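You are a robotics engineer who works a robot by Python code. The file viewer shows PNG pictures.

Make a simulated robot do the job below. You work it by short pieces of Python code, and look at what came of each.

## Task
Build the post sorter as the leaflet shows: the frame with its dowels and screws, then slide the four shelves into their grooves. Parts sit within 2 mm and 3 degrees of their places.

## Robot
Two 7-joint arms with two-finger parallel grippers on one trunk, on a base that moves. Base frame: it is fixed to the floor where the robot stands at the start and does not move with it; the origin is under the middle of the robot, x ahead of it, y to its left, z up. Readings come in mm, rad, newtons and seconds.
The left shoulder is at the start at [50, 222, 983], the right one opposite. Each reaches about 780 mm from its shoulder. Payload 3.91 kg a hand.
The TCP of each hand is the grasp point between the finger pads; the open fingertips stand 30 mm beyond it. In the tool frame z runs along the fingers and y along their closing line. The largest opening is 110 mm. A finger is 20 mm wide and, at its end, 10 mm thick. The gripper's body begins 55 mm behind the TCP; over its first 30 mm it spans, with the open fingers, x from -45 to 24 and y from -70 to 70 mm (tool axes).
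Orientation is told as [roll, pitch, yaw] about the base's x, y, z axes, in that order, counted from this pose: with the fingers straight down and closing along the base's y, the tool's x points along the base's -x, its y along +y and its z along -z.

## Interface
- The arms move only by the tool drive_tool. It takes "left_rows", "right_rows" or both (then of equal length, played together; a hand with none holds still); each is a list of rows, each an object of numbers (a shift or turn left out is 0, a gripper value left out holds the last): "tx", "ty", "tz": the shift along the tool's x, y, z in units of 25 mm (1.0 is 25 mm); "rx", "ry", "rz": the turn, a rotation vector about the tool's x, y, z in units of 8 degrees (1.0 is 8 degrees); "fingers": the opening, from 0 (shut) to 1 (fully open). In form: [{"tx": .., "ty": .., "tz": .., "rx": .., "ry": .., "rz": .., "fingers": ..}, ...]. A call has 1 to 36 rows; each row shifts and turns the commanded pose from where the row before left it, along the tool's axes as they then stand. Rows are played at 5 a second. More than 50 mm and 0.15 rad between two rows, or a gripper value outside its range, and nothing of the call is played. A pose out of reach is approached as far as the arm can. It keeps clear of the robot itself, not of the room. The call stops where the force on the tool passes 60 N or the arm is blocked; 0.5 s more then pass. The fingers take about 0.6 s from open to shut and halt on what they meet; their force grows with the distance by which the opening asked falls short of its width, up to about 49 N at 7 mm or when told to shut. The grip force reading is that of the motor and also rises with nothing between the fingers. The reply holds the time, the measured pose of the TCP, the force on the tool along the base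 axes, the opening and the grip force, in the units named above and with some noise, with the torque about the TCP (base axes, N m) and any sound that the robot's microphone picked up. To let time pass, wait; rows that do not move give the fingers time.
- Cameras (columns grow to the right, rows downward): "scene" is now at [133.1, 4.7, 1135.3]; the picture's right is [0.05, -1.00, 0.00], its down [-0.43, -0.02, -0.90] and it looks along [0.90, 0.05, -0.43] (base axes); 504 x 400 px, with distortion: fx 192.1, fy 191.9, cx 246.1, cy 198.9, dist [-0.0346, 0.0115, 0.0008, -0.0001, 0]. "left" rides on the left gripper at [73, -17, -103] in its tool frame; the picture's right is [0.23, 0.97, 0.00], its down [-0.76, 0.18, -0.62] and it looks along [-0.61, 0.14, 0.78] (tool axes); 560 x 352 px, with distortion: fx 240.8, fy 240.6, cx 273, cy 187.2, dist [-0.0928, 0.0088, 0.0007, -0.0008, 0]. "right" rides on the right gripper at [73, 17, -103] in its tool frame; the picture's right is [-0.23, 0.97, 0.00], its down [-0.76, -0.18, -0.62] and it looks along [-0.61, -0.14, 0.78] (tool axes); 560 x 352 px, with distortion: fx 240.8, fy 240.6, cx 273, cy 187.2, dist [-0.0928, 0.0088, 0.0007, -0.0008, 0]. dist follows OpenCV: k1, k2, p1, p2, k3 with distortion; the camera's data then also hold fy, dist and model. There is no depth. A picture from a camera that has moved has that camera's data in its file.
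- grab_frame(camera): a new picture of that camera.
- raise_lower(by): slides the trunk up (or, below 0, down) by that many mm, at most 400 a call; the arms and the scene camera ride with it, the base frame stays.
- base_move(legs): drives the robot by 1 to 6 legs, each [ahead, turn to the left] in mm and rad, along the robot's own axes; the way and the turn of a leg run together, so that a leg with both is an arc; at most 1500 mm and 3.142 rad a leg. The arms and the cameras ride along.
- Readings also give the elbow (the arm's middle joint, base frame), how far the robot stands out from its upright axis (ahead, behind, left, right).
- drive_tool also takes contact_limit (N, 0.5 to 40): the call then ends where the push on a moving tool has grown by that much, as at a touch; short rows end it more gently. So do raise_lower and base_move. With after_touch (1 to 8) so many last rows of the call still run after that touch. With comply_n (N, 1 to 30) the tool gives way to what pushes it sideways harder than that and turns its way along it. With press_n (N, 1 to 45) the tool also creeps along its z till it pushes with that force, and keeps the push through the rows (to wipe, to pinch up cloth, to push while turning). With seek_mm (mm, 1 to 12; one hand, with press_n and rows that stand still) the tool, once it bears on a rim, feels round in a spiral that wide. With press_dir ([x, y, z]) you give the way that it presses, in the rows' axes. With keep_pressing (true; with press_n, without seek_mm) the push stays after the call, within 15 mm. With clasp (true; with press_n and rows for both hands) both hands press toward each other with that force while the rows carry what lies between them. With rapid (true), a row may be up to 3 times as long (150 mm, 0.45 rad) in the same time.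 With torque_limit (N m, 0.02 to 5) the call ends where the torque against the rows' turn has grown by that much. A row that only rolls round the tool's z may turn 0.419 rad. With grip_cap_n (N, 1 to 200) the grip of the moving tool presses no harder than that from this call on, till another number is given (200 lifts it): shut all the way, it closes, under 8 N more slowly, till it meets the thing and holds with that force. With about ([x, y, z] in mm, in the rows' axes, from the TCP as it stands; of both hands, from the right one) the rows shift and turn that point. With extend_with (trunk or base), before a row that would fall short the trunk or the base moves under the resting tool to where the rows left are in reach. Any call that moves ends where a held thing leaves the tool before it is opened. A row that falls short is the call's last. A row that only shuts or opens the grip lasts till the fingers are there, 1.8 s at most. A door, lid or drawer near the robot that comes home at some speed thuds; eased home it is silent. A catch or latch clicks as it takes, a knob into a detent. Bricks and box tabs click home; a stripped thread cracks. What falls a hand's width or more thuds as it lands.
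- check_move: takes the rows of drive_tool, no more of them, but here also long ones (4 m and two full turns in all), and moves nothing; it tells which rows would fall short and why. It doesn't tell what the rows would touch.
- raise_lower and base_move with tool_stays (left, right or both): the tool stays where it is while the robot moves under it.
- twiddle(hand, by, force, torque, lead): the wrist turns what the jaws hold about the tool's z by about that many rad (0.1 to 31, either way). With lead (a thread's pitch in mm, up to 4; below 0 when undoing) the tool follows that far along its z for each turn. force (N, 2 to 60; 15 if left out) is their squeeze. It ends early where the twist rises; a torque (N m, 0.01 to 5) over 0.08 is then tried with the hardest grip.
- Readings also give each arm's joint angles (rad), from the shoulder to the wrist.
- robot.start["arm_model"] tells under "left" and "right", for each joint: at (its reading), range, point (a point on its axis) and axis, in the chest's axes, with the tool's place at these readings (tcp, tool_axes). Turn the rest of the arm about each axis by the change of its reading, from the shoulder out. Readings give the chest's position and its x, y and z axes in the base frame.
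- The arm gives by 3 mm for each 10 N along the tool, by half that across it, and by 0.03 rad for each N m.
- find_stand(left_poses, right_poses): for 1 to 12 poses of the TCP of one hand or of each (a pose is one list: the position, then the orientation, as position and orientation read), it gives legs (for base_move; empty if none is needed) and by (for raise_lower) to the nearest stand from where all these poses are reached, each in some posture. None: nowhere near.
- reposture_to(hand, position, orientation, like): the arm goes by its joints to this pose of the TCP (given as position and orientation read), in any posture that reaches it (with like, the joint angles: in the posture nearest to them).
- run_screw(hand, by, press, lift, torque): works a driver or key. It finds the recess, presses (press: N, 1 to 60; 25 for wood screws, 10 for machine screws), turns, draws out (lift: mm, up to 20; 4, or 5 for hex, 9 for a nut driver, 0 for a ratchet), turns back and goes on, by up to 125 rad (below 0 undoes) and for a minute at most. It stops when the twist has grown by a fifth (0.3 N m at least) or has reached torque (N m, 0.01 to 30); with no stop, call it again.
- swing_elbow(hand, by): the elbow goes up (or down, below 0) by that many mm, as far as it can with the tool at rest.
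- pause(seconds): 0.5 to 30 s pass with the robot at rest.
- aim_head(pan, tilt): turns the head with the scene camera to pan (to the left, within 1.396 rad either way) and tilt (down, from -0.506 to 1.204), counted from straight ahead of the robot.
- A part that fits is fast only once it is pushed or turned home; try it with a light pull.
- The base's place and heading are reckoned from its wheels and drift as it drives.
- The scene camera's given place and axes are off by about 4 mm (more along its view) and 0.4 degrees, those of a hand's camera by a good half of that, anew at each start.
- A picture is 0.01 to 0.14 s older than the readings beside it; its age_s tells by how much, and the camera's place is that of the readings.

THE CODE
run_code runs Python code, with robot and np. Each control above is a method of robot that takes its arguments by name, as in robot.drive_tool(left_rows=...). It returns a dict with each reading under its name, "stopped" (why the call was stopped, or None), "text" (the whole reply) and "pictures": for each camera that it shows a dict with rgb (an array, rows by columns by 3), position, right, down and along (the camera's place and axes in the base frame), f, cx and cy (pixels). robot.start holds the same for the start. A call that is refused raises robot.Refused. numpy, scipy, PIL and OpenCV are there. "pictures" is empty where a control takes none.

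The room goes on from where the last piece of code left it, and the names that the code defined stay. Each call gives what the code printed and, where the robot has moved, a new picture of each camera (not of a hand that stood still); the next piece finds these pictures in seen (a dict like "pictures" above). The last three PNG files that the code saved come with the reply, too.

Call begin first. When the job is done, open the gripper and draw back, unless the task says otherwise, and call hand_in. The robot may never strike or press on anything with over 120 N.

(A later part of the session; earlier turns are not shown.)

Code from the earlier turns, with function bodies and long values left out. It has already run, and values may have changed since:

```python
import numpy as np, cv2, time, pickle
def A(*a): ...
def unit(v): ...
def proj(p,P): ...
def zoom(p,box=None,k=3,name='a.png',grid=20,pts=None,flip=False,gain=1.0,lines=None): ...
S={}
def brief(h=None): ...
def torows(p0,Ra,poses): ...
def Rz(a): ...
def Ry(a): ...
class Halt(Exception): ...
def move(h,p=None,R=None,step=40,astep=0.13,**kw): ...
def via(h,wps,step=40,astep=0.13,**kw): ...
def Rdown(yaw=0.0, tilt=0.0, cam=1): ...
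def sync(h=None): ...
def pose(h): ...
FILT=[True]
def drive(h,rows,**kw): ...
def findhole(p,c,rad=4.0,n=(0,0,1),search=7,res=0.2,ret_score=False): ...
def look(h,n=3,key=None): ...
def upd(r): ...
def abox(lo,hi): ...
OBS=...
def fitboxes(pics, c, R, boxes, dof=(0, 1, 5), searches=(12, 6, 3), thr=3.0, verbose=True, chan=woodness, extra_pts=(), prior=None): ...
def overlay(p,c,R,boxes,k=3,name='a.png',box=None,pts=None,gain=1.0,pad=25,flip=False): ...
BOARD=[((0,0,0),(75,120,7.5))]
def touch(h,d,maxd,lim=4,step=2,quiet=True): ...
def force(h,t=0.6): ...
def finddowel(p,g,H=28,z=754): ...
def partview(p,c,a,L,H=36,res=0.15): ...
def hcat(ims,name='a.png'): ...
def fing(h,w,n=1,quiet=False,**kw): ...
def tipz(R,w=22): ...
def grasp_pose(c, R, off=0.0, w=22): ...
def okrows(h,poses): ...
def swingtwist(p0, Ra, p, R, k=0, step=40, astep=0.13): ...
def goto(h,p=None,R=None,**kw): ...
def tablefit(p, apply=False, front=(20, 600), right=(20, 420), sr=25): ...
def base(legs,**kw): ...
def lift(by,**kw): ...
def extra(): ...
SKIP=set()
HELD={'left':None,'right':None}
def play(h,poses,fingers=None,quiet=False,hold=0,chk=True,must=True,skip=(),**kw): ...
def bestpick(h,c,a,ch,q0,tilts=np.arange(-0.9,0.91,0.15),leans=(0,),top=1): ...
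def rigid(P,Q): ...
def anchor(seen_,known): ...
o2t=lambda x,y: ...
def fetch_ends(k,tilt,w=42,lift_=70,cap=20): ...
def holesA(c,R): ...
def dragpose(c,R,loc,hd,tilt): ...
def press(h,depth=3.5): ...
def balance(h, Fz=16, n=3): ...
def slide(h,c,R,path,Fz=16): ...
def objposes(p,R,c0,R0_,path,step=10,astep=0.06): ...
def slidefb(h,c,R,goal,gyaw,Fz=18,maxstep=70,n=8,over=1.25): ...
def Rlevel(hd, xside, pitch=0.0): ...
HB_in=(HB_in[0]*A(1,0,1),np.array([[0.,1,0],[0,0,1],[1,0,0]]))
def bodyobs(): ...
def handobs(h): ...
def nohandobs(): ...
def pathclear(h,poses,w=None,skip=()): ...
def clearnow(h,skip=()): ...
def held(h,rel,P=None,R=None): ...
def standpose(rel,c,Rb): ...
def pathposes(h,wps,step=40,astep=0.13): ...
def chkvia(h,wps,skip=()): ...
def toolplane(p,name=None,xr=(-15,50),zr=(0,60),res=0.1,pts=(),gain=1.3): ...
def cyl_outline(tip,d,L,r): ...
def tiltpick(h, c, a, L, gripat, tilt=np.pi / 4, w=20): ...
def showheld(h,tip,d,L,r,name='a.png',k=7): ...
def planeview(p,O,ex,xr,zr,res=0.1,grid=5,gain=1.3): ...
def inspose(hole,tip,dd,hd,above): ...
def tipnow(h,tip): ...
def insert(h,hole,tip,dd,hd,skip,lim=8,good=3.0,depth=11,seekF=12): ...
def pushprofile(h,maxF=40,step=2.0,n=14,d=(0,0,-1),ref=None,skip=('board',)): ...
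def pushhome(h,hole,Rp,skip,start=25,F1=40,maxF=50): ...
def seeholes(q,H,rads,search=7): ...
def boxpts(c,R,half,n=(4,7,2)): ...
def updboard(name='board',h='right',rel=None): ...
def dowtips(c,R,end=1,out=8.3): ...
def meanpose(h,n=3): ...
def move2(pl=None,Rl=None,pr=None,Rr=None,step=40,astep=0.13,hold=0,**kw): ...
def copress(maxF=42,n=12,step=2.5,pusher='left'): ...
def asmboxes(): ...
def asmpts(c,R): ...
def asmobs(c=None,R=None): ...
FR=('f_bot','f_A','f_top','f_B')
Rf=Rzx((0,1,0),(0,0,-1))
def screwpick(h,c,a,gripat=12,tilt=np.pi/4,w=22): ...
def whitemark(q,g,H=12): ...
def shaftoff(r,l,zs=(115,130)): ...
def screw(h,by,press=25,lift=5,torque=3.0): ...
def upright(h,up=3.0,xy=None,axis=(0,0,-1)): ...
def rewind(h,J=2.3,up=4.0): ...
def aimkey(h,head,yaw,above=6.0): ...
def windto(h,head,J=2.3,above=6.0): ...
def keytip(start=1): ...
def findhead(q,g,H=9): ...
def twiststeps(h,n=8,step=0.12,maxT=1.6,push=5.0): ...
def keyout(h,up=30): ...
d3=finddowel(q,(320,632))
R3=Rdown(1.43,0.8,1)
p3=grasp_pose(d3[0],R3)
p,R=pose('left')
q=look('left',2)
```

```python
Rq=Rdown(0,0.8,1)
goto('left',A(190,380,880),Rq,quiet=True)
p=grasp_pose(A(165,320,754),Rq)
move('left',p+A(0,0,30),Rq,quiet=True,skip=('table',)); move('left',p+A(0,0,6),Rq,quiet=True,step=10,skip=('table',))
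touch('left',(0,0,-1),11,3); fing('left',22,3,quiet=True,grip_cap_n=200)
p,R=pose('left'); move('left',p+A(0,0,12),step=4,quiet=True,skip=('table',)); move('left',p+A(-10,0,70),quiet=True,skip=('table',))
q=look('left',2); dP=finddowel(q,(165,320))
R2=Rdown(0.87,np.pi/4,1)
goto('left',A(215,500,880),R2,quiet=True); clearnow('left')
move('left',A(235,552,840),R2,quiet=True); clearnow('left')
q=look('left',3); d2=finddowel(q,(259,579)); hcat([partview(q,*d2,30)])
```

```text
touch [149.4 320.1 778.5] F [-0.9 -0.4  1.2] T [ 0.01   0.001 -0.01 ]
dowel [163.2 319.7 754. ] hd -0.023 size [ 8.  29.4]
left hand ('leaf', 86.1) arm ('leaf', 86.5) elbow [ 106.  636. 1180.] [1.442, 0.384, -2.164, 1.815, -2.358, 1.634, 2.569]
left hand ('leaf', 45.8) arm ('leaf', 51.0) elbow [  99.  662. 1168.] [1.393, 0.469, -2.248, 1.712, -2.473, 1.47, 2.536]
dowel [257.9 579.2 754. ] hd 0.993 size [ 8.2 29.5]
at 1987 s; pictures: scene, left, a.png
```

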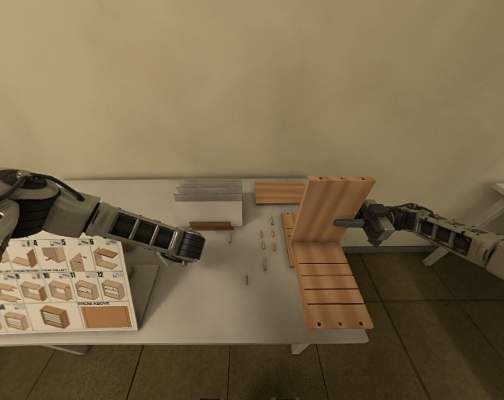

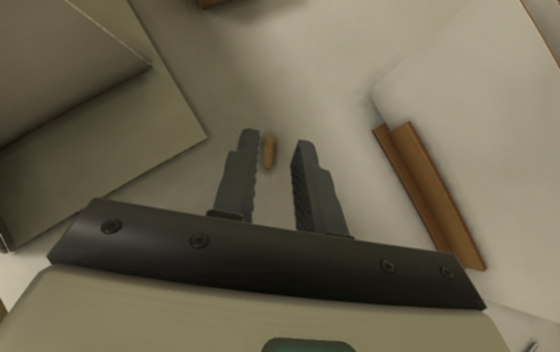

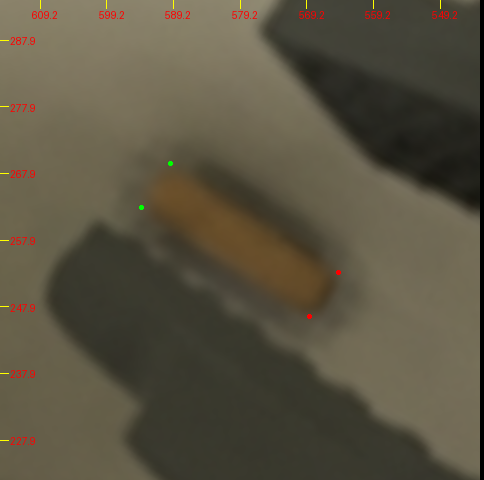

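```python
R2=Rdown(d2[1],np.pi/4,1); X=d2[0]-A(np.cos(d2[1]),np.sin(d2[1]),0)*9; X[2]=750
move('left',X-R2@A(-10,0,30)+A(0,0,30),R2,quiet=True,skip=('table',)); clearnow('left')
SKIP.add('table')
tip,dd=tiltpick('left',d2[0],d2[1],30,6); tip[1]=-0.3
SKIP.discard('table')
q=showheld('left',tip,dd,30,4,k=6)
via('left',[(A(230,510,900),None),(A(170,540,1150),Rdown(0.3,0.3,1))],quiet=True); clearnow('left')
```

```text
tight: hand ('leaf', 60.3, 0) arm ('leaf', 34.4, 0)
left hand ('leaf', 59.1) arm ('leaf', 33.4) elbow [  97.  642. 1141.] [1.297, 0.412, -2.211, 1.508, -2.426, 1.438, 2.55]
  tight: hand ('leaf', 63.5, 0) arm ('leaf', 31.4, 1)
  tight: hand ('leaf', 67.9, 0) arm ('leaf', 30.9, 0)
touch [245.6 558.7 778.1] F [-0.3  0.4  1.3] T [0.097 0.03  0.02 ]
L p [245.3 558.6 778.2] o [ 0.001  0.784 -2.147] F [ 0.4 -0.4  0. ] T [-0.003  0.03   0.03 ] w 6.3 g 24.2 
  tight: hand ('leaf', 58.0, 3) arm ('leaf', 31.9, 0)
tip in tool [10.5  0.  45.1] dir [0.704 0.    0.71 ]
left hand ('leaf', 115.9) arm ('leaf', 278.9) elbow [ -11.  785. 1304.] [2.04, 1.023, -1.719, 2.189, -1.518, 1.599, 1.447]
at 1998 s; pictures: scene, left, a.png
```

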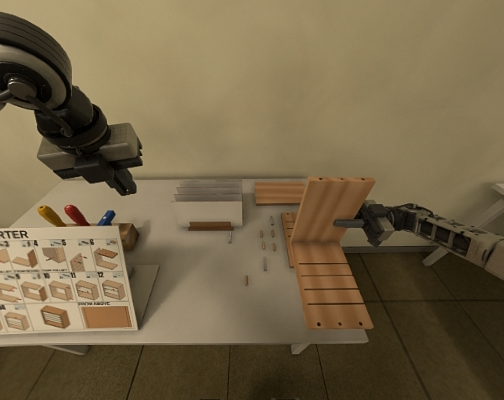

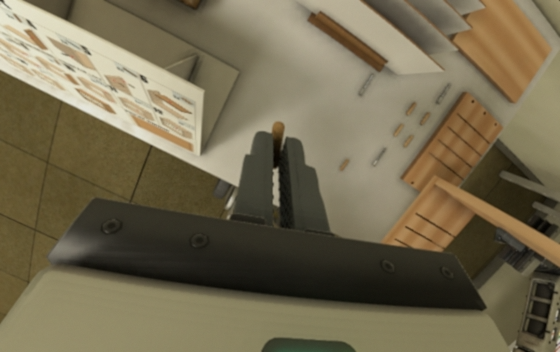

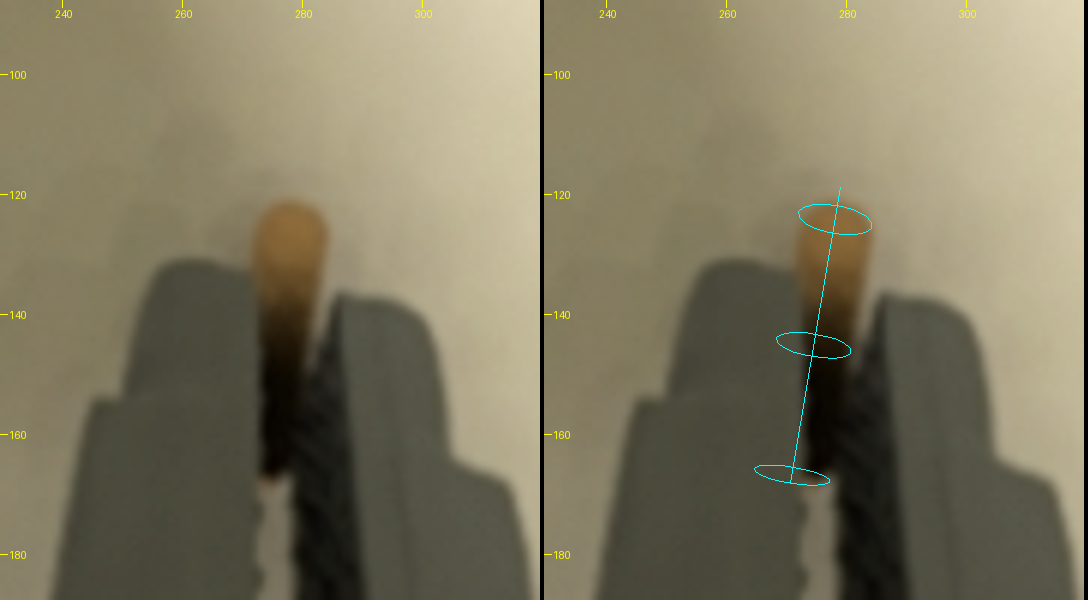

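```python
fing('left',0,3,grip_cap_n=200)
base([[-85,0]]); lift(-110,tool_stays='both'); asmobs(); brief()
Rf2=Ry(0.012)@Rf
chkvia('right',[(A(247.5,250,940),Rf2),(A(247.5,400,930),Rf2),(A(247.5,400,880),Rf2)])
via('right',[(A(247.5,250,940),Rf2),(A(247.5,400,930),Rf2),(A(247.5,400,880),Rf2)],step=20); print(S['right_joint angles'])
```

```text
L p [ 170.6  542.6 1148.9] o [ 0.005  0.295 -2.837] F [-0.5  0.1  0.4] T [-0.002  0.02   0.02 ] w 6.3 g 23.6 
base [-301.942  315.484   -0.001] chest [-302.   317.1 1229. ]
chest [-303.6  317.  1119.7]
L p [  87.9  542.1 1148.2] o [ 0.005  0.295 -2.838] F [-0.4 -0.1  0.1] T [-0.023  0.028 -0.01 ] w 6.3 g 24.2 
R p [157.   50.1 960. ] o [-2.693 -1.568 -2.018] F [ 0.2  0.1 -7.3] T [-0.45  -0.418 -0.01 ] w 14.8 g 49.3 
12 (('table', 30.0, 11), ('table', 92.0, 11)) every row is in reach
R p [249.2 400.5 877.9] o [ 1.624 -1.558 -0.055] F [ 0.   0.5 -6.9] T [-0.416 -0.454  0.   ] w 14.8 g 49.0 
[1.054, 0.101, -1.349, 0.639, -0.253, 1.051, 1.215]
at 2008 s; pictures: scene, right, left
```

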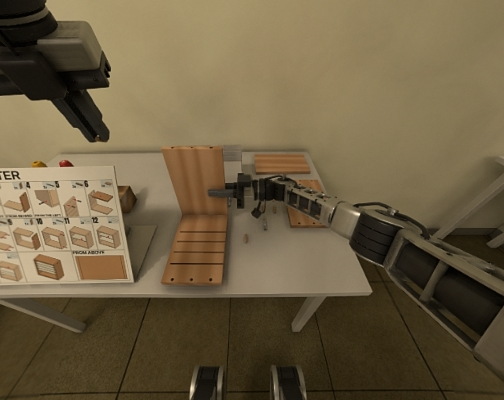

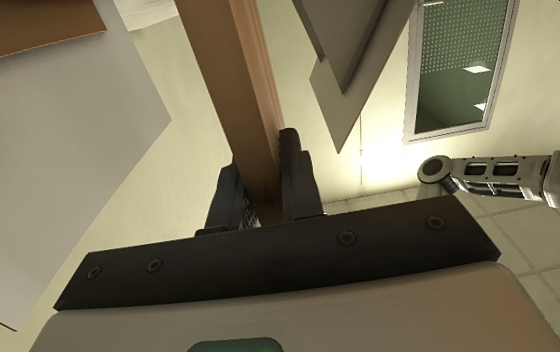

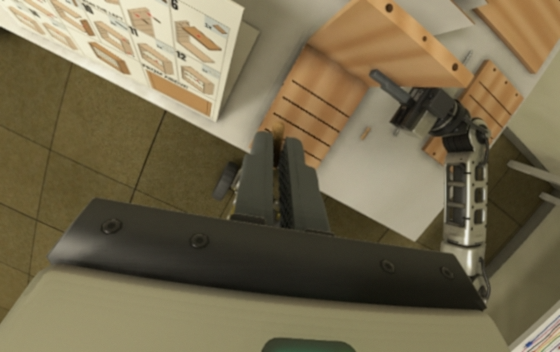

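```python
touch('right',(0,0,-1),20,6,step=2); print(force('right'))
cF,RF=held('right',HB_in,*meanpose('right')); print(cF,RF.round(3))
fing('right',45,3); HELD['right']=None
p,R=pose('right'); move('right',p+A(0,0,25),step=10,quiet=True,skip=('table',)); move('right',p+A(0,-80,45),step=15,quiet=True,skip=('table',))
asmobs(cF,RF)
move('right',A(200,150,1000),Rf); print(S['right_joint angles'])
```

```text
touch [248.4 402.1 865.7] F [-0.2 -0.5 -1.7] T [-0.62  -0.324 -0.01 ]
(array([-1.4, -0.7,  0. ]), array([-0.547, -0.357, -0.04 ]))
[248.805 457.444 885.289] [[ 0.002 -0.016 -1.   ]
 [ 1.    -0.005  0.002]
 [-0.005 -1.     0.016]]
R p [249.7 402.4 864.3] o [ 1.947 -1.561 -0.377] F [ 0.3 -0.7 -0.1] T [-0.011  0.009 -0.03 ] w 44.7 g 0.0 
R p [ 199.7  150.7 1000.4] o [ 1.716 -1.57  -0.146] F [-0.5  0.2  0.6] T [-0.015 -0.052  0.   ] w 44.7 g 0.0 
[1.119, 0.906, -1.258, 1.321, -0.206, 1.185, 1.447]
at 2019 s; pictures: scene, right
```

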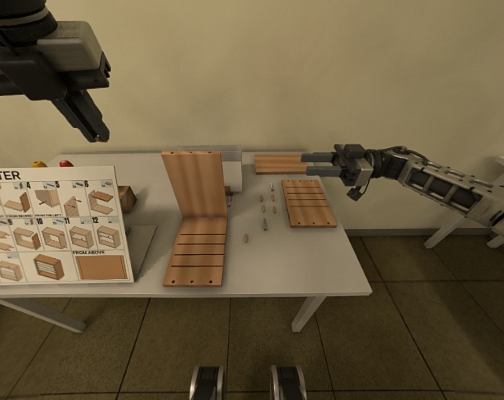

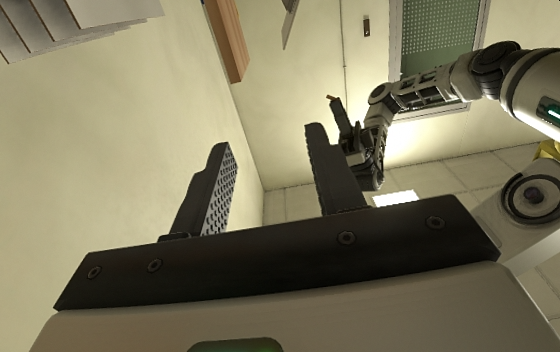

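```python
RF=np.stack([A(0,1,0),A(0,0,-1),A(-1,0,0)],1); cF=A(249,457.4,885); asmobs(cF,RF)
goto('left',A(60,490,950),Rdown(-0.9,0.0,-1),quiet=True); print(S['left_joint angles'])
move('left',A(62,425,850),quiet=True); q1=look('left',3)
HT=np.array([cF+RF@A(x,120,225) for x in(48,0,-48)])
X1=seeholes(q1,HT,(4,3.5,4))
move('left',A(62,470,850),quiet=True); q2=look('left',3); X2=seeholes(q2,HT,(4,3.5,4))
cF,RF=fitboxes([q1,q2],cF,RF,asmboxes(),searches=(6,3)); HT=np.array([cF+RF@A(x,120,225) for x in(48,0,-48)]); print(HT.round(1))
overlay(q2,cF,RF,asmboxes(),k=2,box=(0,0,560,260),pts=HT)
```

```text
[1.714, 0.883, -1.651, 2.133, -1.478, 1.552, -2.796]
[None, [22.4, 457.9], [22.4, 410.3]]
[[22.8, 506.2], [22.9, 458.3], [22.9, 410.4]]
fit [248.  457.8 885. ] rot [-1.571  0.     1.569] n 61 med 0.31 sd [0.08 0.08 0.06]
[[ 23.1 506.3 765. ]
 [ 23.  458.3 765. ]
 [ 22.9 410.3 765. ]]
at 2027 s; pictures: scene, right, left, a.png
```

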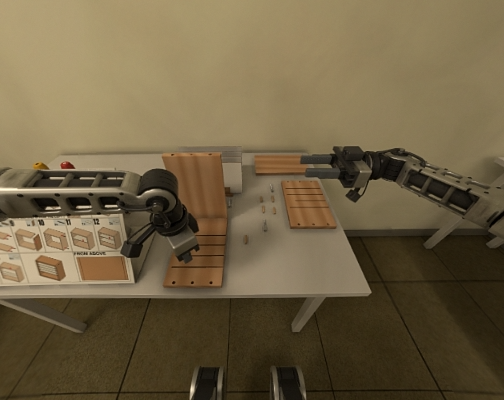

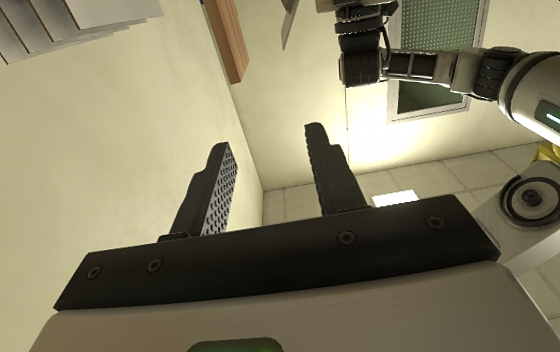

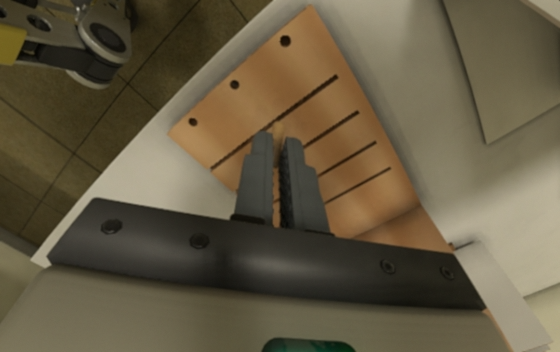

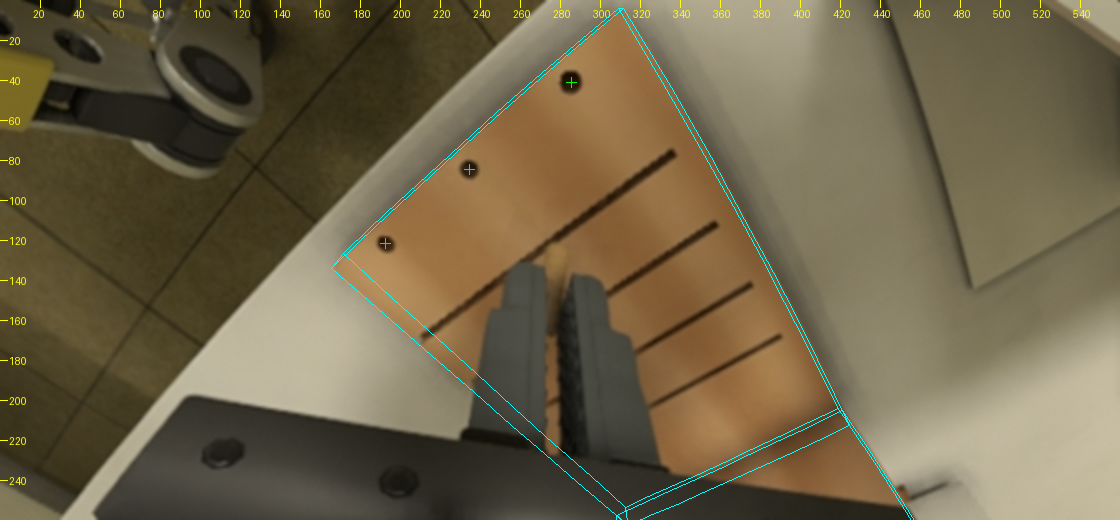

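```python
HT=A([22.9,506.2,765],[22.8,458.2,765],[22.7,410.3,765])
hd=-0.9
pI,RI=inspose(HT[2],tip,dd,hd,25); goto('left',pI,RI,quiet=True); print(S['left_joint angles']); clearnow('left')
pI,RI=inspose(HT[2],tip,dd,hd,4); move('left',pI,RI,step=10,quiet=True,skip=FR+('table',))
q=look('left',3); t=q['P']+q['R']@tip; print(t, findhole(q,HT[2],4.0))
m=proj(q,HT[2]).astype(int); zoom(q,(m[0]-40,m[1]-25,m[0]+40,m[1]+45),k=8,flip=True,pts=proj(q,np.array([HT[2],t])),gain=1.2)
```

```text
[1.016, 1.155, -1.766, 2.443, -2.843, 0.684, -2.307]
left hand ('f_A', 37.4) arm ('leaf', 172.3) elbow [-140.  804. 1047.] [1.016, 1.155, -1.766, 2.443, -2.843, 0.684, -2.307]
[ 22.519 410.916 770.104] [ 23.428 410.003 765.   ]
at 2031 s; pictures: scene, right, left, a.png
```

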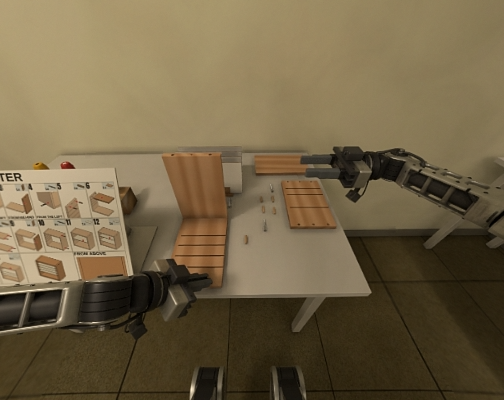

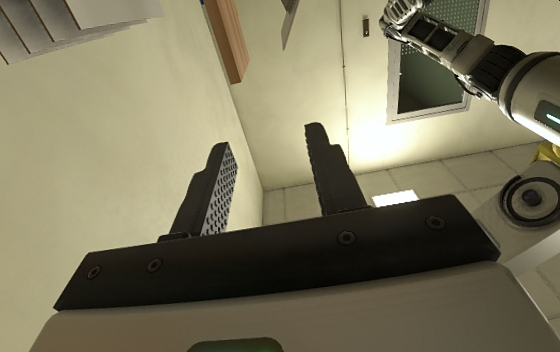

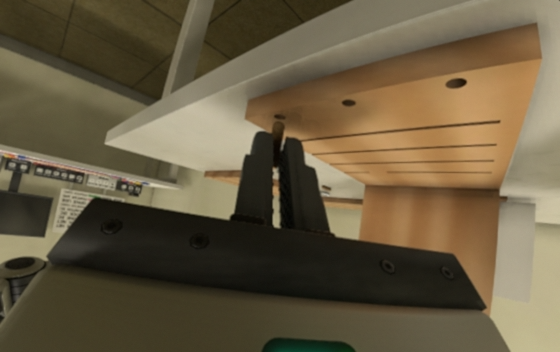

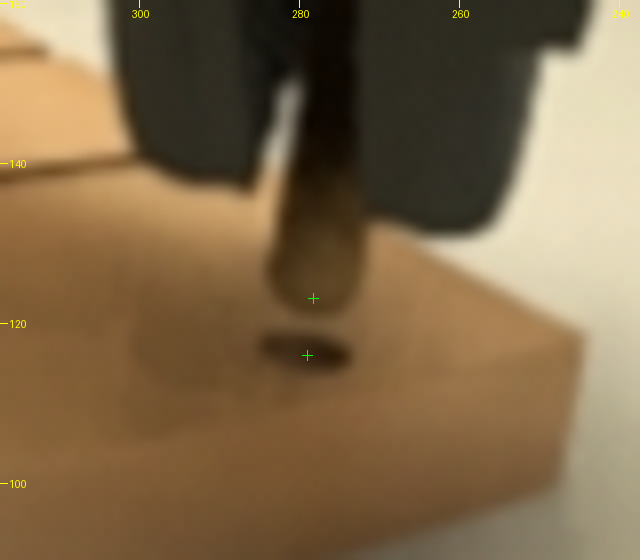

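```python
dep=insert('left',HT[2],tip,dd,hd,FR+('table',),lim=12,depth=11)
print(force('left'),tipnow('left',tip))
q=look('left',2); m=proj(q,HT[2]).astype(int); zoom(q,(m[0]-40,m[1]-25,m[0]+40,m[1]+45),k=8,flip=True,pts=proj(q,np.array([HT[2]])),gain=1.2)
```

```text
tip off [-2.2  1.1]
NO TOUCH None [  8.4 429.  798.7] F [0.5 0.2 9.9] T [-0.17  -0.108  0.05 ]
tip [ 23.7 409.4 759.6] depth 5.4
(array([-0.4,  0.8, 10.3]), array([-0.129, -0.114,  0.02 ])) [ 23.786 409.269 759.571]
at 2035 s; pictures: scene, right, left, a.png
```

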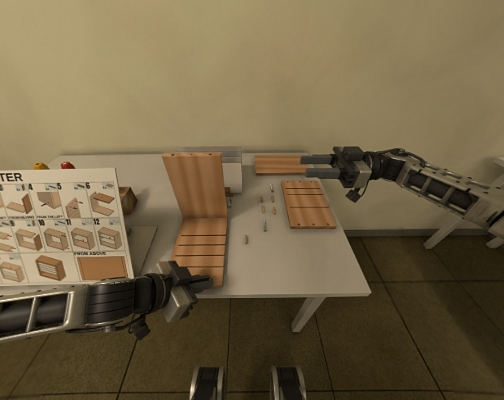

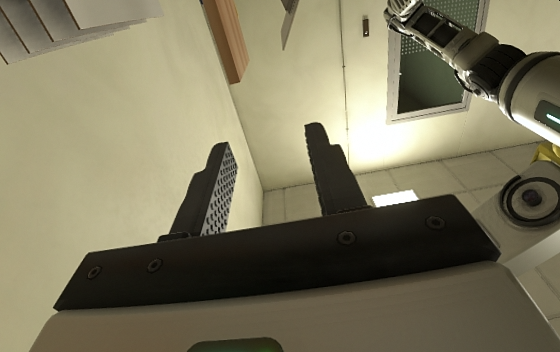

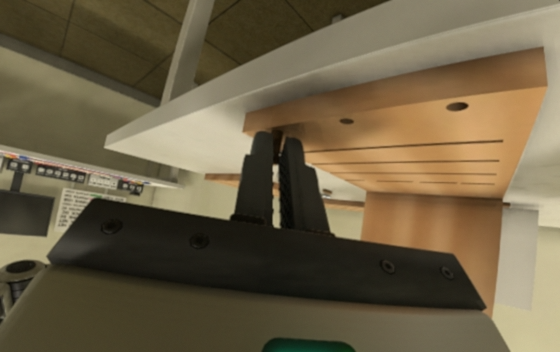

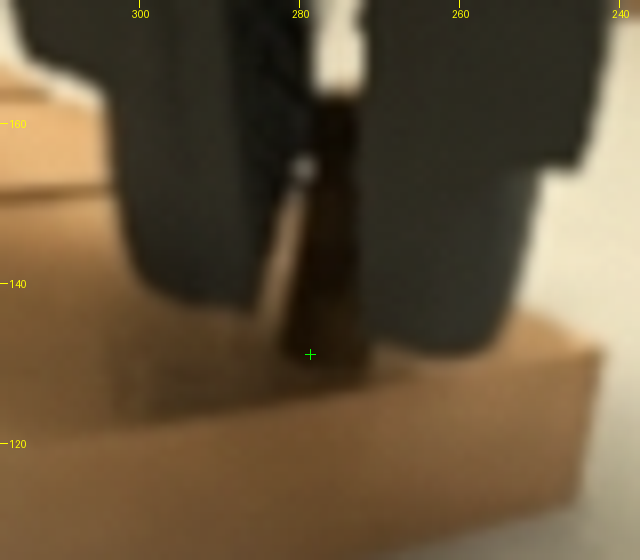

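```python
fing('left',24,3,quiet=True)
p,R=pose('left'); move('left',p+A(0,0,15),step=5,quiet=True,skip=FR+('table',)); move('left',p+A(0,0,70),quiet=True,skip=('table',))
OBS['dw1']=abox((18,405,765),(28,415,790))
goto('left',A(60,380,900),Rdown(-0.3,0.3,-1),quiet=True)
goto('left',A(135,318,845),Rdown(0,0.7,1),quiet=True); print(S['left_joint angles'])
q=look('left',3); dP=finddowel(q,dP[0][:2])
SKIP.add('table')
R2=Rdown(dP[1],np.pi/4,1); X=dP[0]-A(np.cos(dP[1]),np.sin(dP[1]),0)*9; X[2]=750
move('left',X-R2@A(-10,0,30)+A(0,0,30),R2,quiet=True)
tip,dd=tiltpick('left',dP[0],dP[1],30,6); tip[1]=-0.3
SKIP.discard('table')
q=showheld('left',tip,dd,30,4,k=6)
```

```text
[1.129, 0.295, -1.602, 1.913, -2.721, 1.6, 1.62]
dowel [163.9 319.9 754. ] hd -0.017 size [ 7.9 29.5]
touch [140.5 319.3 778.6] F [ 0.   0.  -0.6] T [0.03  0.003 0.   ]
L p [140.2 318.7 777.1] o [0.001 0.79  3.125] F [-0.1  0.2  0.4] T [-0.014  0.039  0.   ] w 5.9 g 40.8 
tip in tool [10.4  0.  44.5] dir [0.71  0.    0.705]
at 2053 s; pictures: scene, right, left, a.png
```

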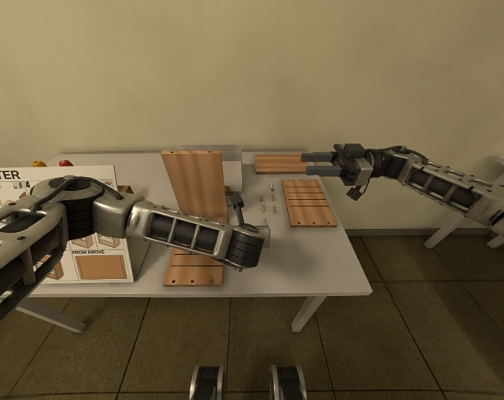

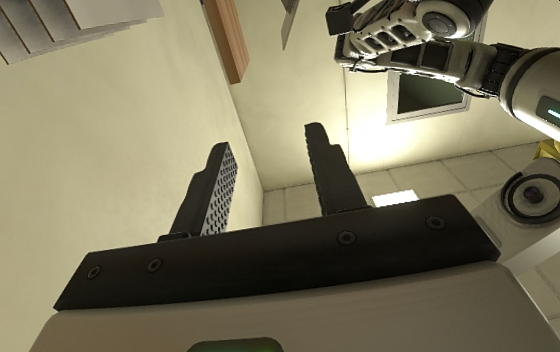

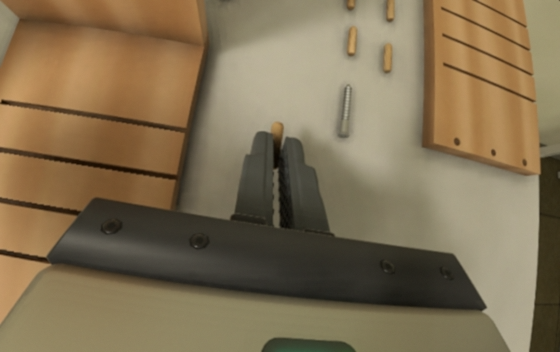

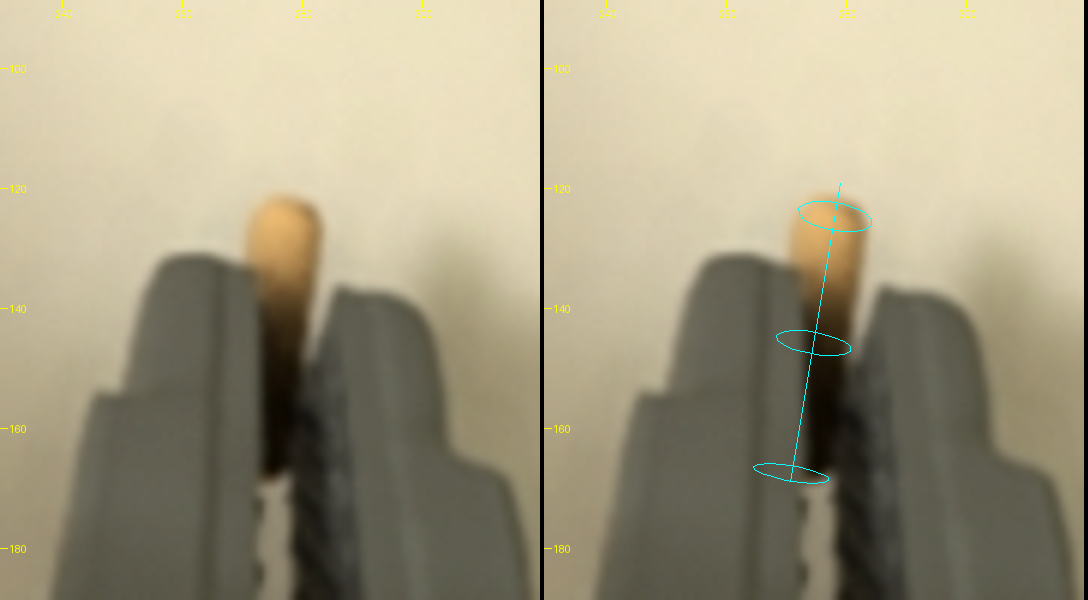

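```python
tip[1]=-0.9
move('left',A(100,370,900),Rdown(0,0.3,1),quiet=True)
lift(90,tool_stays='both')
goto('left',A(62,470,860),Rdown(-0.6,0,-1),quiet=True); q=look('left',3); X=seeholes(q,HT[:2],(4,3.5))
h0=A(X[0][0],X[0][1],765) if X[0] is not None else HT[0]; print(h0)
hd=-0.7
pI,RI=inspose(h0,tip,dd,hd,25); goto('left',pI,RI,quiet=True); clearnow('left')
pI,RI=inspose(h0,tip,dd,hd,4); move('left',pI,RI,step=10,quiet=True,skip=FR+('table',))
q=look('left',3); t=q['P']+q['R']@tip; print(t, findhole(q,h0,4.0))
m=proj(q,h0).astype(int); zoom(q,(m[0]-40,m[1]-25,m[0]+40,m[1]+45),k=8,flip=True,pts=proj(q,np.array([h0,t])),gain=1.2)
```

```text
chest [-302.8  318.4 1205.7]
[[22.9, 504.2], [23.2, 456.4]]
[ 22.892 504.247 765.   ]
left hand ('f_A', 37.0) arm ('leaf', 176.7) elbow [-265.  808. 1082.] [-0.22, 1.189, -0.667, 2.231, -2.847, 0.461, -2.644]
[ 22.405 503.222 769.182] [ 21.98  505.582 765.   ]
at 2065 s; pictures: scene, left, a.png
```

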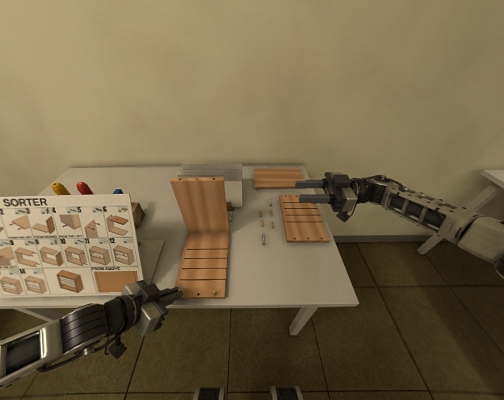

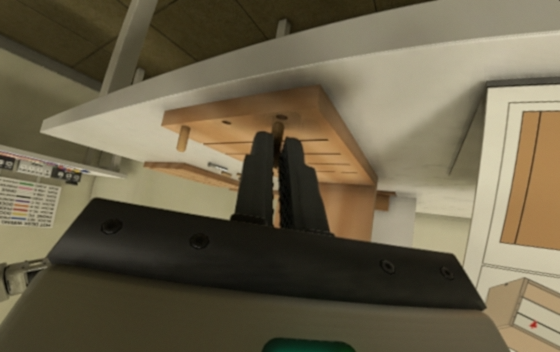

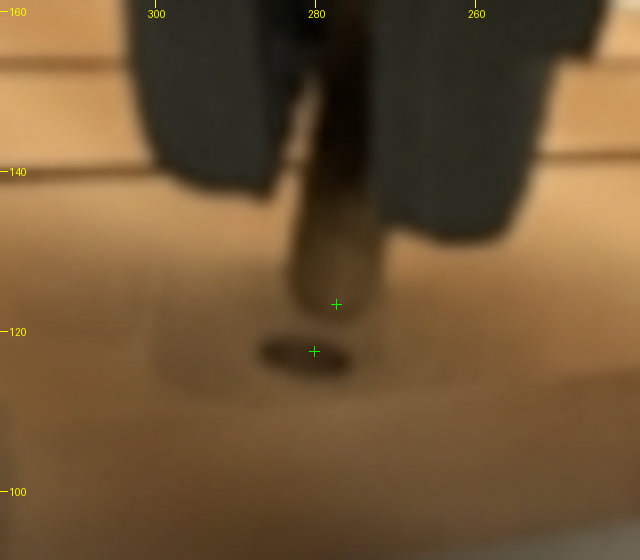

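```python
SK=FR+('table',)
def latoff(q,hole,tip):
    X=findhole(q,hole,4.0); t=q['P']+q['R']@tip
    if X is None: return None
    y=q['R'][:,1]; y=unit(y*A(1,1,0)); d=np.cross(y,(0,0,1)); return (X-t)@y,(X-t)@d,y,d
p,R=pose('left'); move('left',p+A(0.6,1.75,0),quiet=True,skip=SK)
q=look('left',3); o=latoff(q,h0,tip); print(o)
if o and abs(o[0])>0.8: p,R=pose('left'); move('left',p+o[2]*o[0]*0.8,quiet=True,skip=SK)
touch('left',(0,0,-1),15,12,step=1.5); t=tipnow('left',tip); print(t,765-t[2],force('left'))
q=look('left',2); m=proj(q,h0).astype(int); zoom(q,(m[0]-40,m[1]-25,m[0]+40,m[1]+45),k=8,flip=True,gain=1.2)
```

```text
(np.float64(-0.7128396359485386), np.float64(-0.7723944668707954), array([ 0.647,  0.763, -0.   ]), array([ 0.763, -0.647,  0.   ]))
NO TOUCH None [  5.  521.8 796.5] F [-1.7  0.3 10.3] T [-0.184 -0.069 -0.08 ]
[ 23.305 505.237 758.005] 6.994558450487602 (array([-1.2, -0.4,  7.1]), array([-0.305, -0.262, -0.06 ]))
at 2069 s; pictures: scene, right, left, a.png
```

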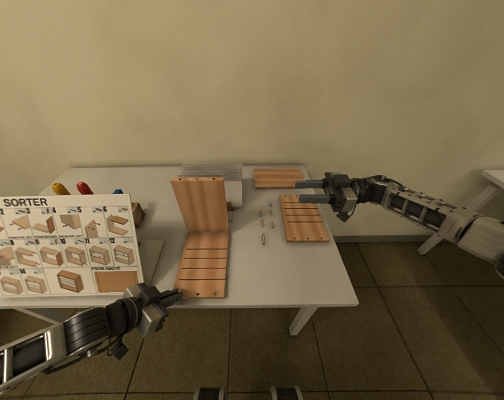

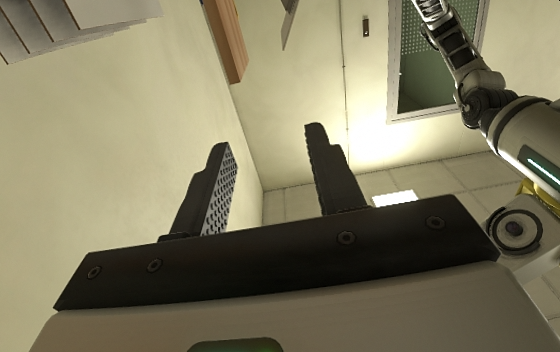

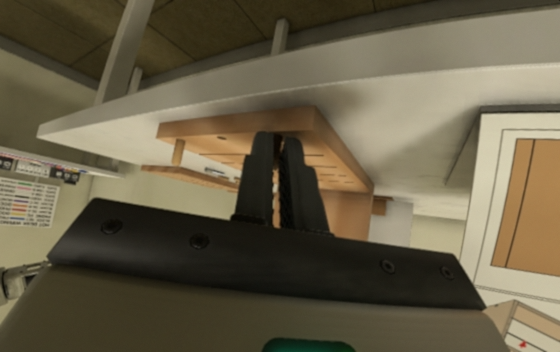

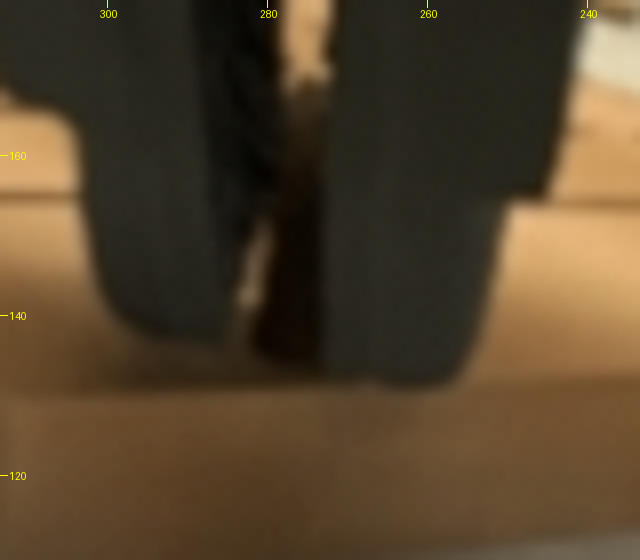

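```python
fing('left',24,3,quiet=True)
p,R=pose('left'); move('left',p+A(0,0,15),step=5,quiet=True,skip=SK); move('left',p+A(10,-10,50),quiet=True,skip=('table',))
del OBS['dw1']; Rp=Rdown(-0.3,0,-1)
goto('left',A(23,505,850),Rp,fingers=0,quiet=True); print(S['left_joint angles']); clearnow('left')
src='''
def pushdowel(h,hole,Rp,out0,maxF=34,step=2.5,skip=()):
    move(h,A(hole)+A(0,0,30+out0+7),Rp,step=12,quiet=True,skip=skip)
    if not touch(h,(0,0,-1),14,4): raise Halt('no dowel')
    FILT[0]=False; L=[]
    for i in range(16):
        p,R=pose(h); drive(h,torows(p,R,[(p+A(0,0,-step),R)])+[{},{}]); F=S[h+'_ft_force'][2]; L.append((round(float(F),1),round(float(S[h+'_position'][2]-30-hole[2]),1)))
        if F>maxF or S['stopped']: break
    print(L); p,R=pose(h); move(h,A(p[0],p[1],hole[2]+30+out0+15),step=8,quiet=True,skip=skip); FILT[0]=True
'''
open('lib24.py','a').write(src); exec(src)
pushdowel('left',A(23,505,765),Rp,24,skip=SK)
pushdowel('left',A(23,409,765),Rp,25,skip=SK)
```

```text
[0.419, 0.763, -0.84, 2.11, -2.318, 1.74, -2.457]
left hand ('f_A', 53.1) arm ('leaf', 139.0) elbow [-149.  732. 1003.] [0.419, 0.763, -0.84, 2.11, -2.318, 1.74, -2.457]
touch [ 23.3 504.6 818.1] F [-0.2  0.5  0.6] T [-0.023  0.028  0.   ]
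[(7.9, 23.0), (12.1, 22.0), (16.2, 22.1), (17.4, 19.6), (24.6, 19.1), (28.2, 19.1), (28.2, 19.1), (40.0, 19.1)]
touch [ 23.  410.  816.2] F [-0.2  0.6  0.2] T [ 0.009  0.011 -0.02 ]
[(4.5, 21.6), (9.3, 21.4), (16.3, 22.0), (17.7, 19.6), (21.6, 19.9), (29.3, 19.9), (37.6, 19.9)]
at 2095 s; pictures: scene, right, left
```

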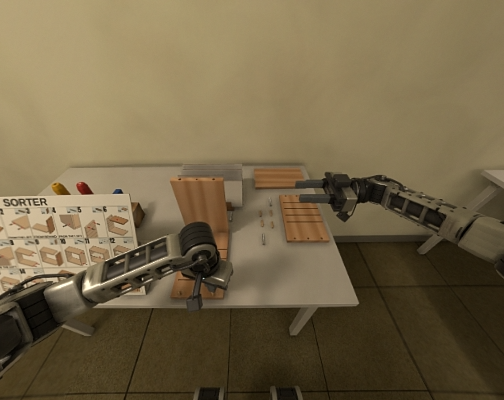

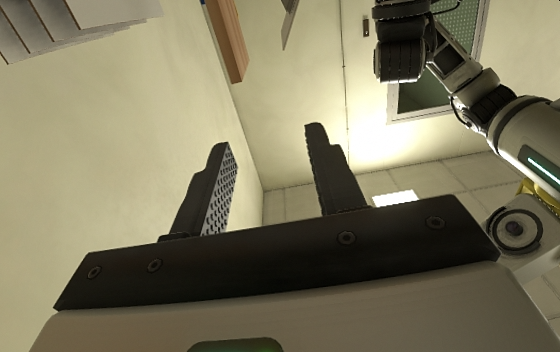

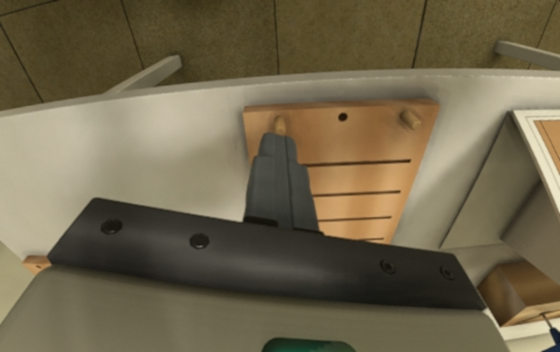

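```python
OBS['dw']=abox((17,403,765),(29,511,786))
move('left',A(40,440,900),Rdown(0,0,-1),quiet=True)
via('left',[(A(70,520,1090),Rdown(0,0,-1)),(A(90,620,1170),Rdown(0,0,-1))],quiet=True); print(S['left_joint angles']); brief('right')
Rr=Rdown(-np.pi/2,0,1)
P,tw=swingtwist(*pose('right'),A(200,100,930),Rr); print(pathclear('right',P),okrows('right',P))
```

```text
[1.873, 1.107, -1.408, 1.838, -1.306, 1.946, -2.344]
R p [199.1 151.6 999.2] o [-1.076 -1.571  2.648] F [ 0.  -0.1  0.2] T [-0.053  0.025 -0.02 ] w 44.7 g 0.0 
(('table', 155.1, 0), ('table', 230.6, 0)) (True, 'every row is in reach')
at 2098 s; pictures: scene, right, left
```

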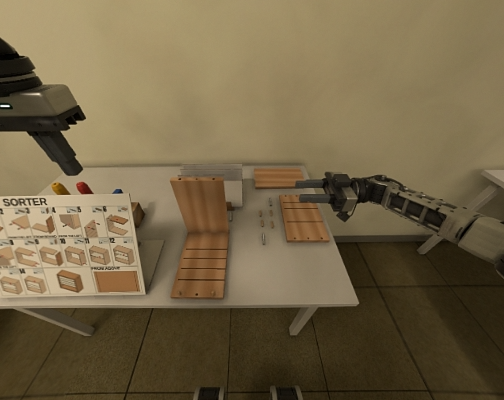

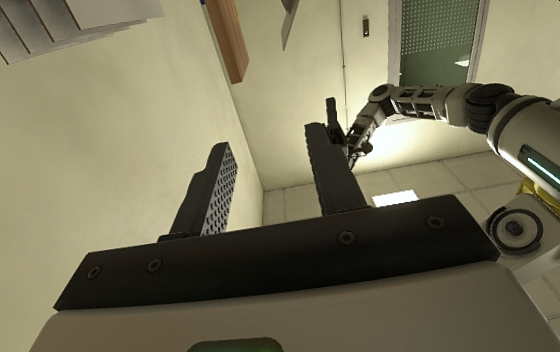

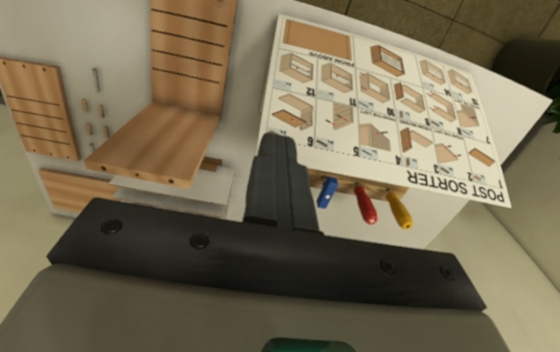

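```python
move('left',A(120,600,1270),Rdown(0,0.5,-1),quiet=True); print(S['left_joint angles'])
goto('right',A(150,100,1060),Rr,fingers=110,quiet=True)
base([[110,0]]); lift(-125); brief(); clearnow('left'); print(S['right_joint angles'])
move('right',A(315,150,930),Rr,quiet=True); q=look('right',3)
cB=A(323.5,97.5,757.5); RBm=Rz(-np.pi/2-0.01)
cB,RBm=fitboxes([q],cB,RBm,BOARD)
overlay(q,cB,RBm,BOARD,k=2,box=(0,0,560,260))
```

```text
[2.035, 1.084, -1.288, 1.904, -1.503, 1.813, -2.318]
base [-199.083  314.19    -0.003] chest [-200.2  319.1 1202.9]
chest [-199.1  317.5 1077.3]
L p [ 225.2  598.  1147.5] o [ 0.    -0.504 -0.008] F [-0.3 -0.1 -0.7] T [-0.022  0.018 -0.02 ] w 0.0 g 35.9 
R p [253.1 100.8 935.5] o [-0.008  0.003  1.564] F [-0.8  0.3  0.1] T [ 0.003 -0.03   0.03 ] w 109.6 g 0.1 
left hand ('leaf', 113.0) arm ('leaf', 176.5) elbow [ -11.  793. 1154.] [2.042, 1.084, -1.292, 1.901, -1.501, 1.813, -2.32]
[1.871, 0.822, -1.813, 1.747, -1.381, 1.515, 2.468]
fit [325.5  99.7 757.5] rot [ 0.     0.    -1.576] n 26 med 0.06 sd [0.13 0.09 0.14]
at 2108 s; pictures: scene, right, left, a.png
```

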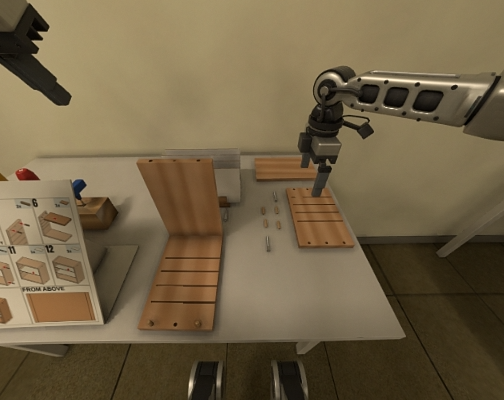

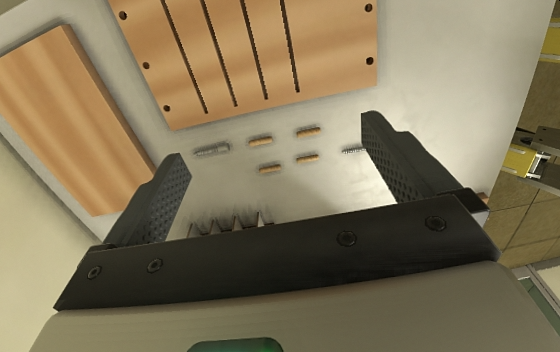

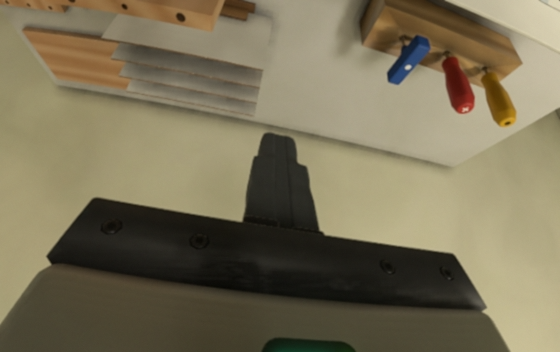

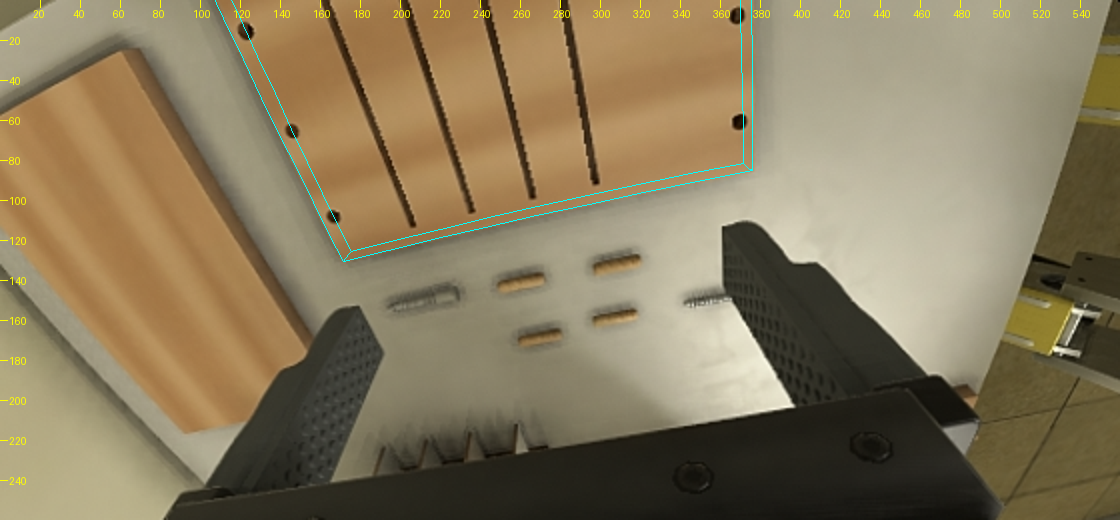

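```python
move('right',A(cB[0],cB[1],805),Rr,quiet=True)
press('right',4.5)
cB,RBm=slidefb('right',cB,RBm,(185,100),-np.pi/2,Fz=18,maxstep=75,n=3)
p,R=pose('right'); move('right',p+A(0,0,12),step=4,quiet=True); move('right',p+A(0,0,90),quiet=True)
Rt=Rdown(0,0.8,1)
goto('right',A(400,140,880),Rt); print(S['right_joint angles'])
move('right',A(520,150,860),Rt); q=look('right',3); print(S['right_joint angles'])
cT,RT=fitboxes([q],A(577,155,757.5),Rz(0),BOARD)
overlay(q,cT,RT,BOARD,k=2,box=(0,0,560,260))
```

```text
touch [325.6  99.8 794.9] F [-0.6  0.3  0.9] T [-0.008 -0.021 -0.06 ]
pressing [-0.3  0.2  7.5] [ 0.034  0.064 -0.02 ]
press [-3.9  0.8 14.3] tx -0.08
fit [252.1  98.9 757.5] rot [ 0.     0.    -1.569] n 18 med 0.11 sd [0.09 0.09 0.15]
press [ 4.8 -0.2 15.6] tx -0.12
fit [186.7 100.5 757.5] rot [ 0.    0.   -1.57] n 17 med 0.17 sd [0.11 0.09 0.16]
R p [399.7 139.9 877.4] o [ 0.01   0.795 -3.136] F [-0.1  0.2  0.2] T [-0.054  0.035 -0.02 ] w 109.7 g 0.0 
[1.726, 0.649, -2.004, 1.672, -2.323, 0.913, 1.403]
R p [518.9 149.6 859.9] o [-0.004  0.801  3.134] F [-0.4  0.2  0.5] T [-0.012  0.019  0.02 ] w 109.7 g 0.0 
[1.564, 0.316, -1.934, 0.916, -2.009, 0.674, 0.965]
fit [576.8 157.2 757.5] rot [0.    0.    0.015] n 23 med 0.04 sd [0.09 0.15 0.15]
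at 2128 s; pictures: scene, right, a.png
```

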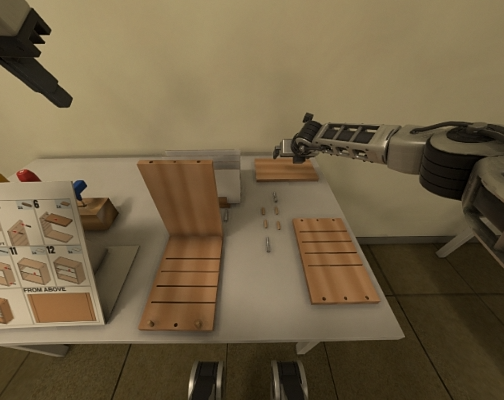

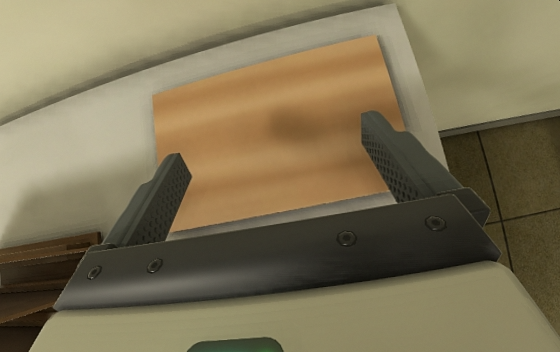

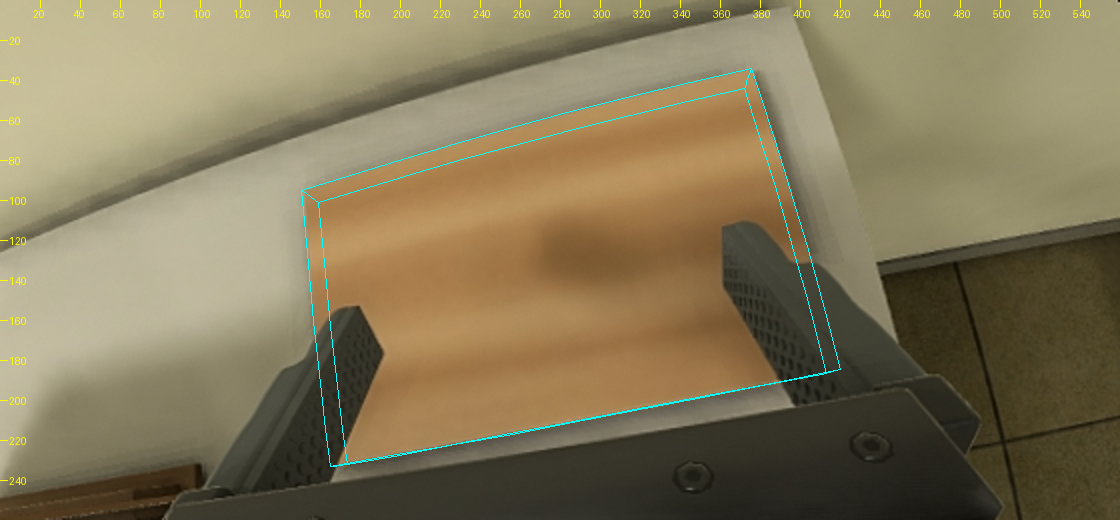

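```python
move('right',A(552,157,806),Rt,fingers=90,quiet=True); print(S['right_joint angles'])
press('right',4.5)
cT,RT=slidefb('right',cT,RT,(545,60),0.0,Fz=18,maxstep=55,n=4)
brief('right')
```

```text
[1.351, -0.007, -1.768, 0.218, -1.737, 0.55, 0.424]
NO TOUCH None [549.7 155.1 795.9] F [ 0.4 -0.2  0.4] T [0.008 0.021 0.04 ]
pressing [ 0.  -0.4  2.8] [ 0.015 -0.049  0.02 ]
press [ 0.  -0.4 12.9] tx 0.01
fit [575.9 105.  757.5] rot [0.    0.    0.023] n 11 med 0.03 sd [ 0.36 15.    0.18]
press [-0.5 -0.2 16.7] tx -0.09
numpy/_core/fromnumeric.py:3860: RuntimeWarning: Mean of empty slice.
  return _methods._mean(a, axis=axis, dtype=dtype,
numpy/_core/_methods.py:144: RuntimeWarning: invalid value encountered in scalar divide
  ret = ret.dtype.type(ret / rcount)
fit [545.   60.  757.5] rot [ 0.  0. -0.] n 0 med nan sd [15. 15. 15.]
R p [502.1  60.6 791.8] o [-0.032  0.818  3.066] F [-0.1 -0.1 13.2] T [ 0.604 -0.21  -0.05 ] w 89.7 g 0.0
at 2142 s; pictures: scene, right
```

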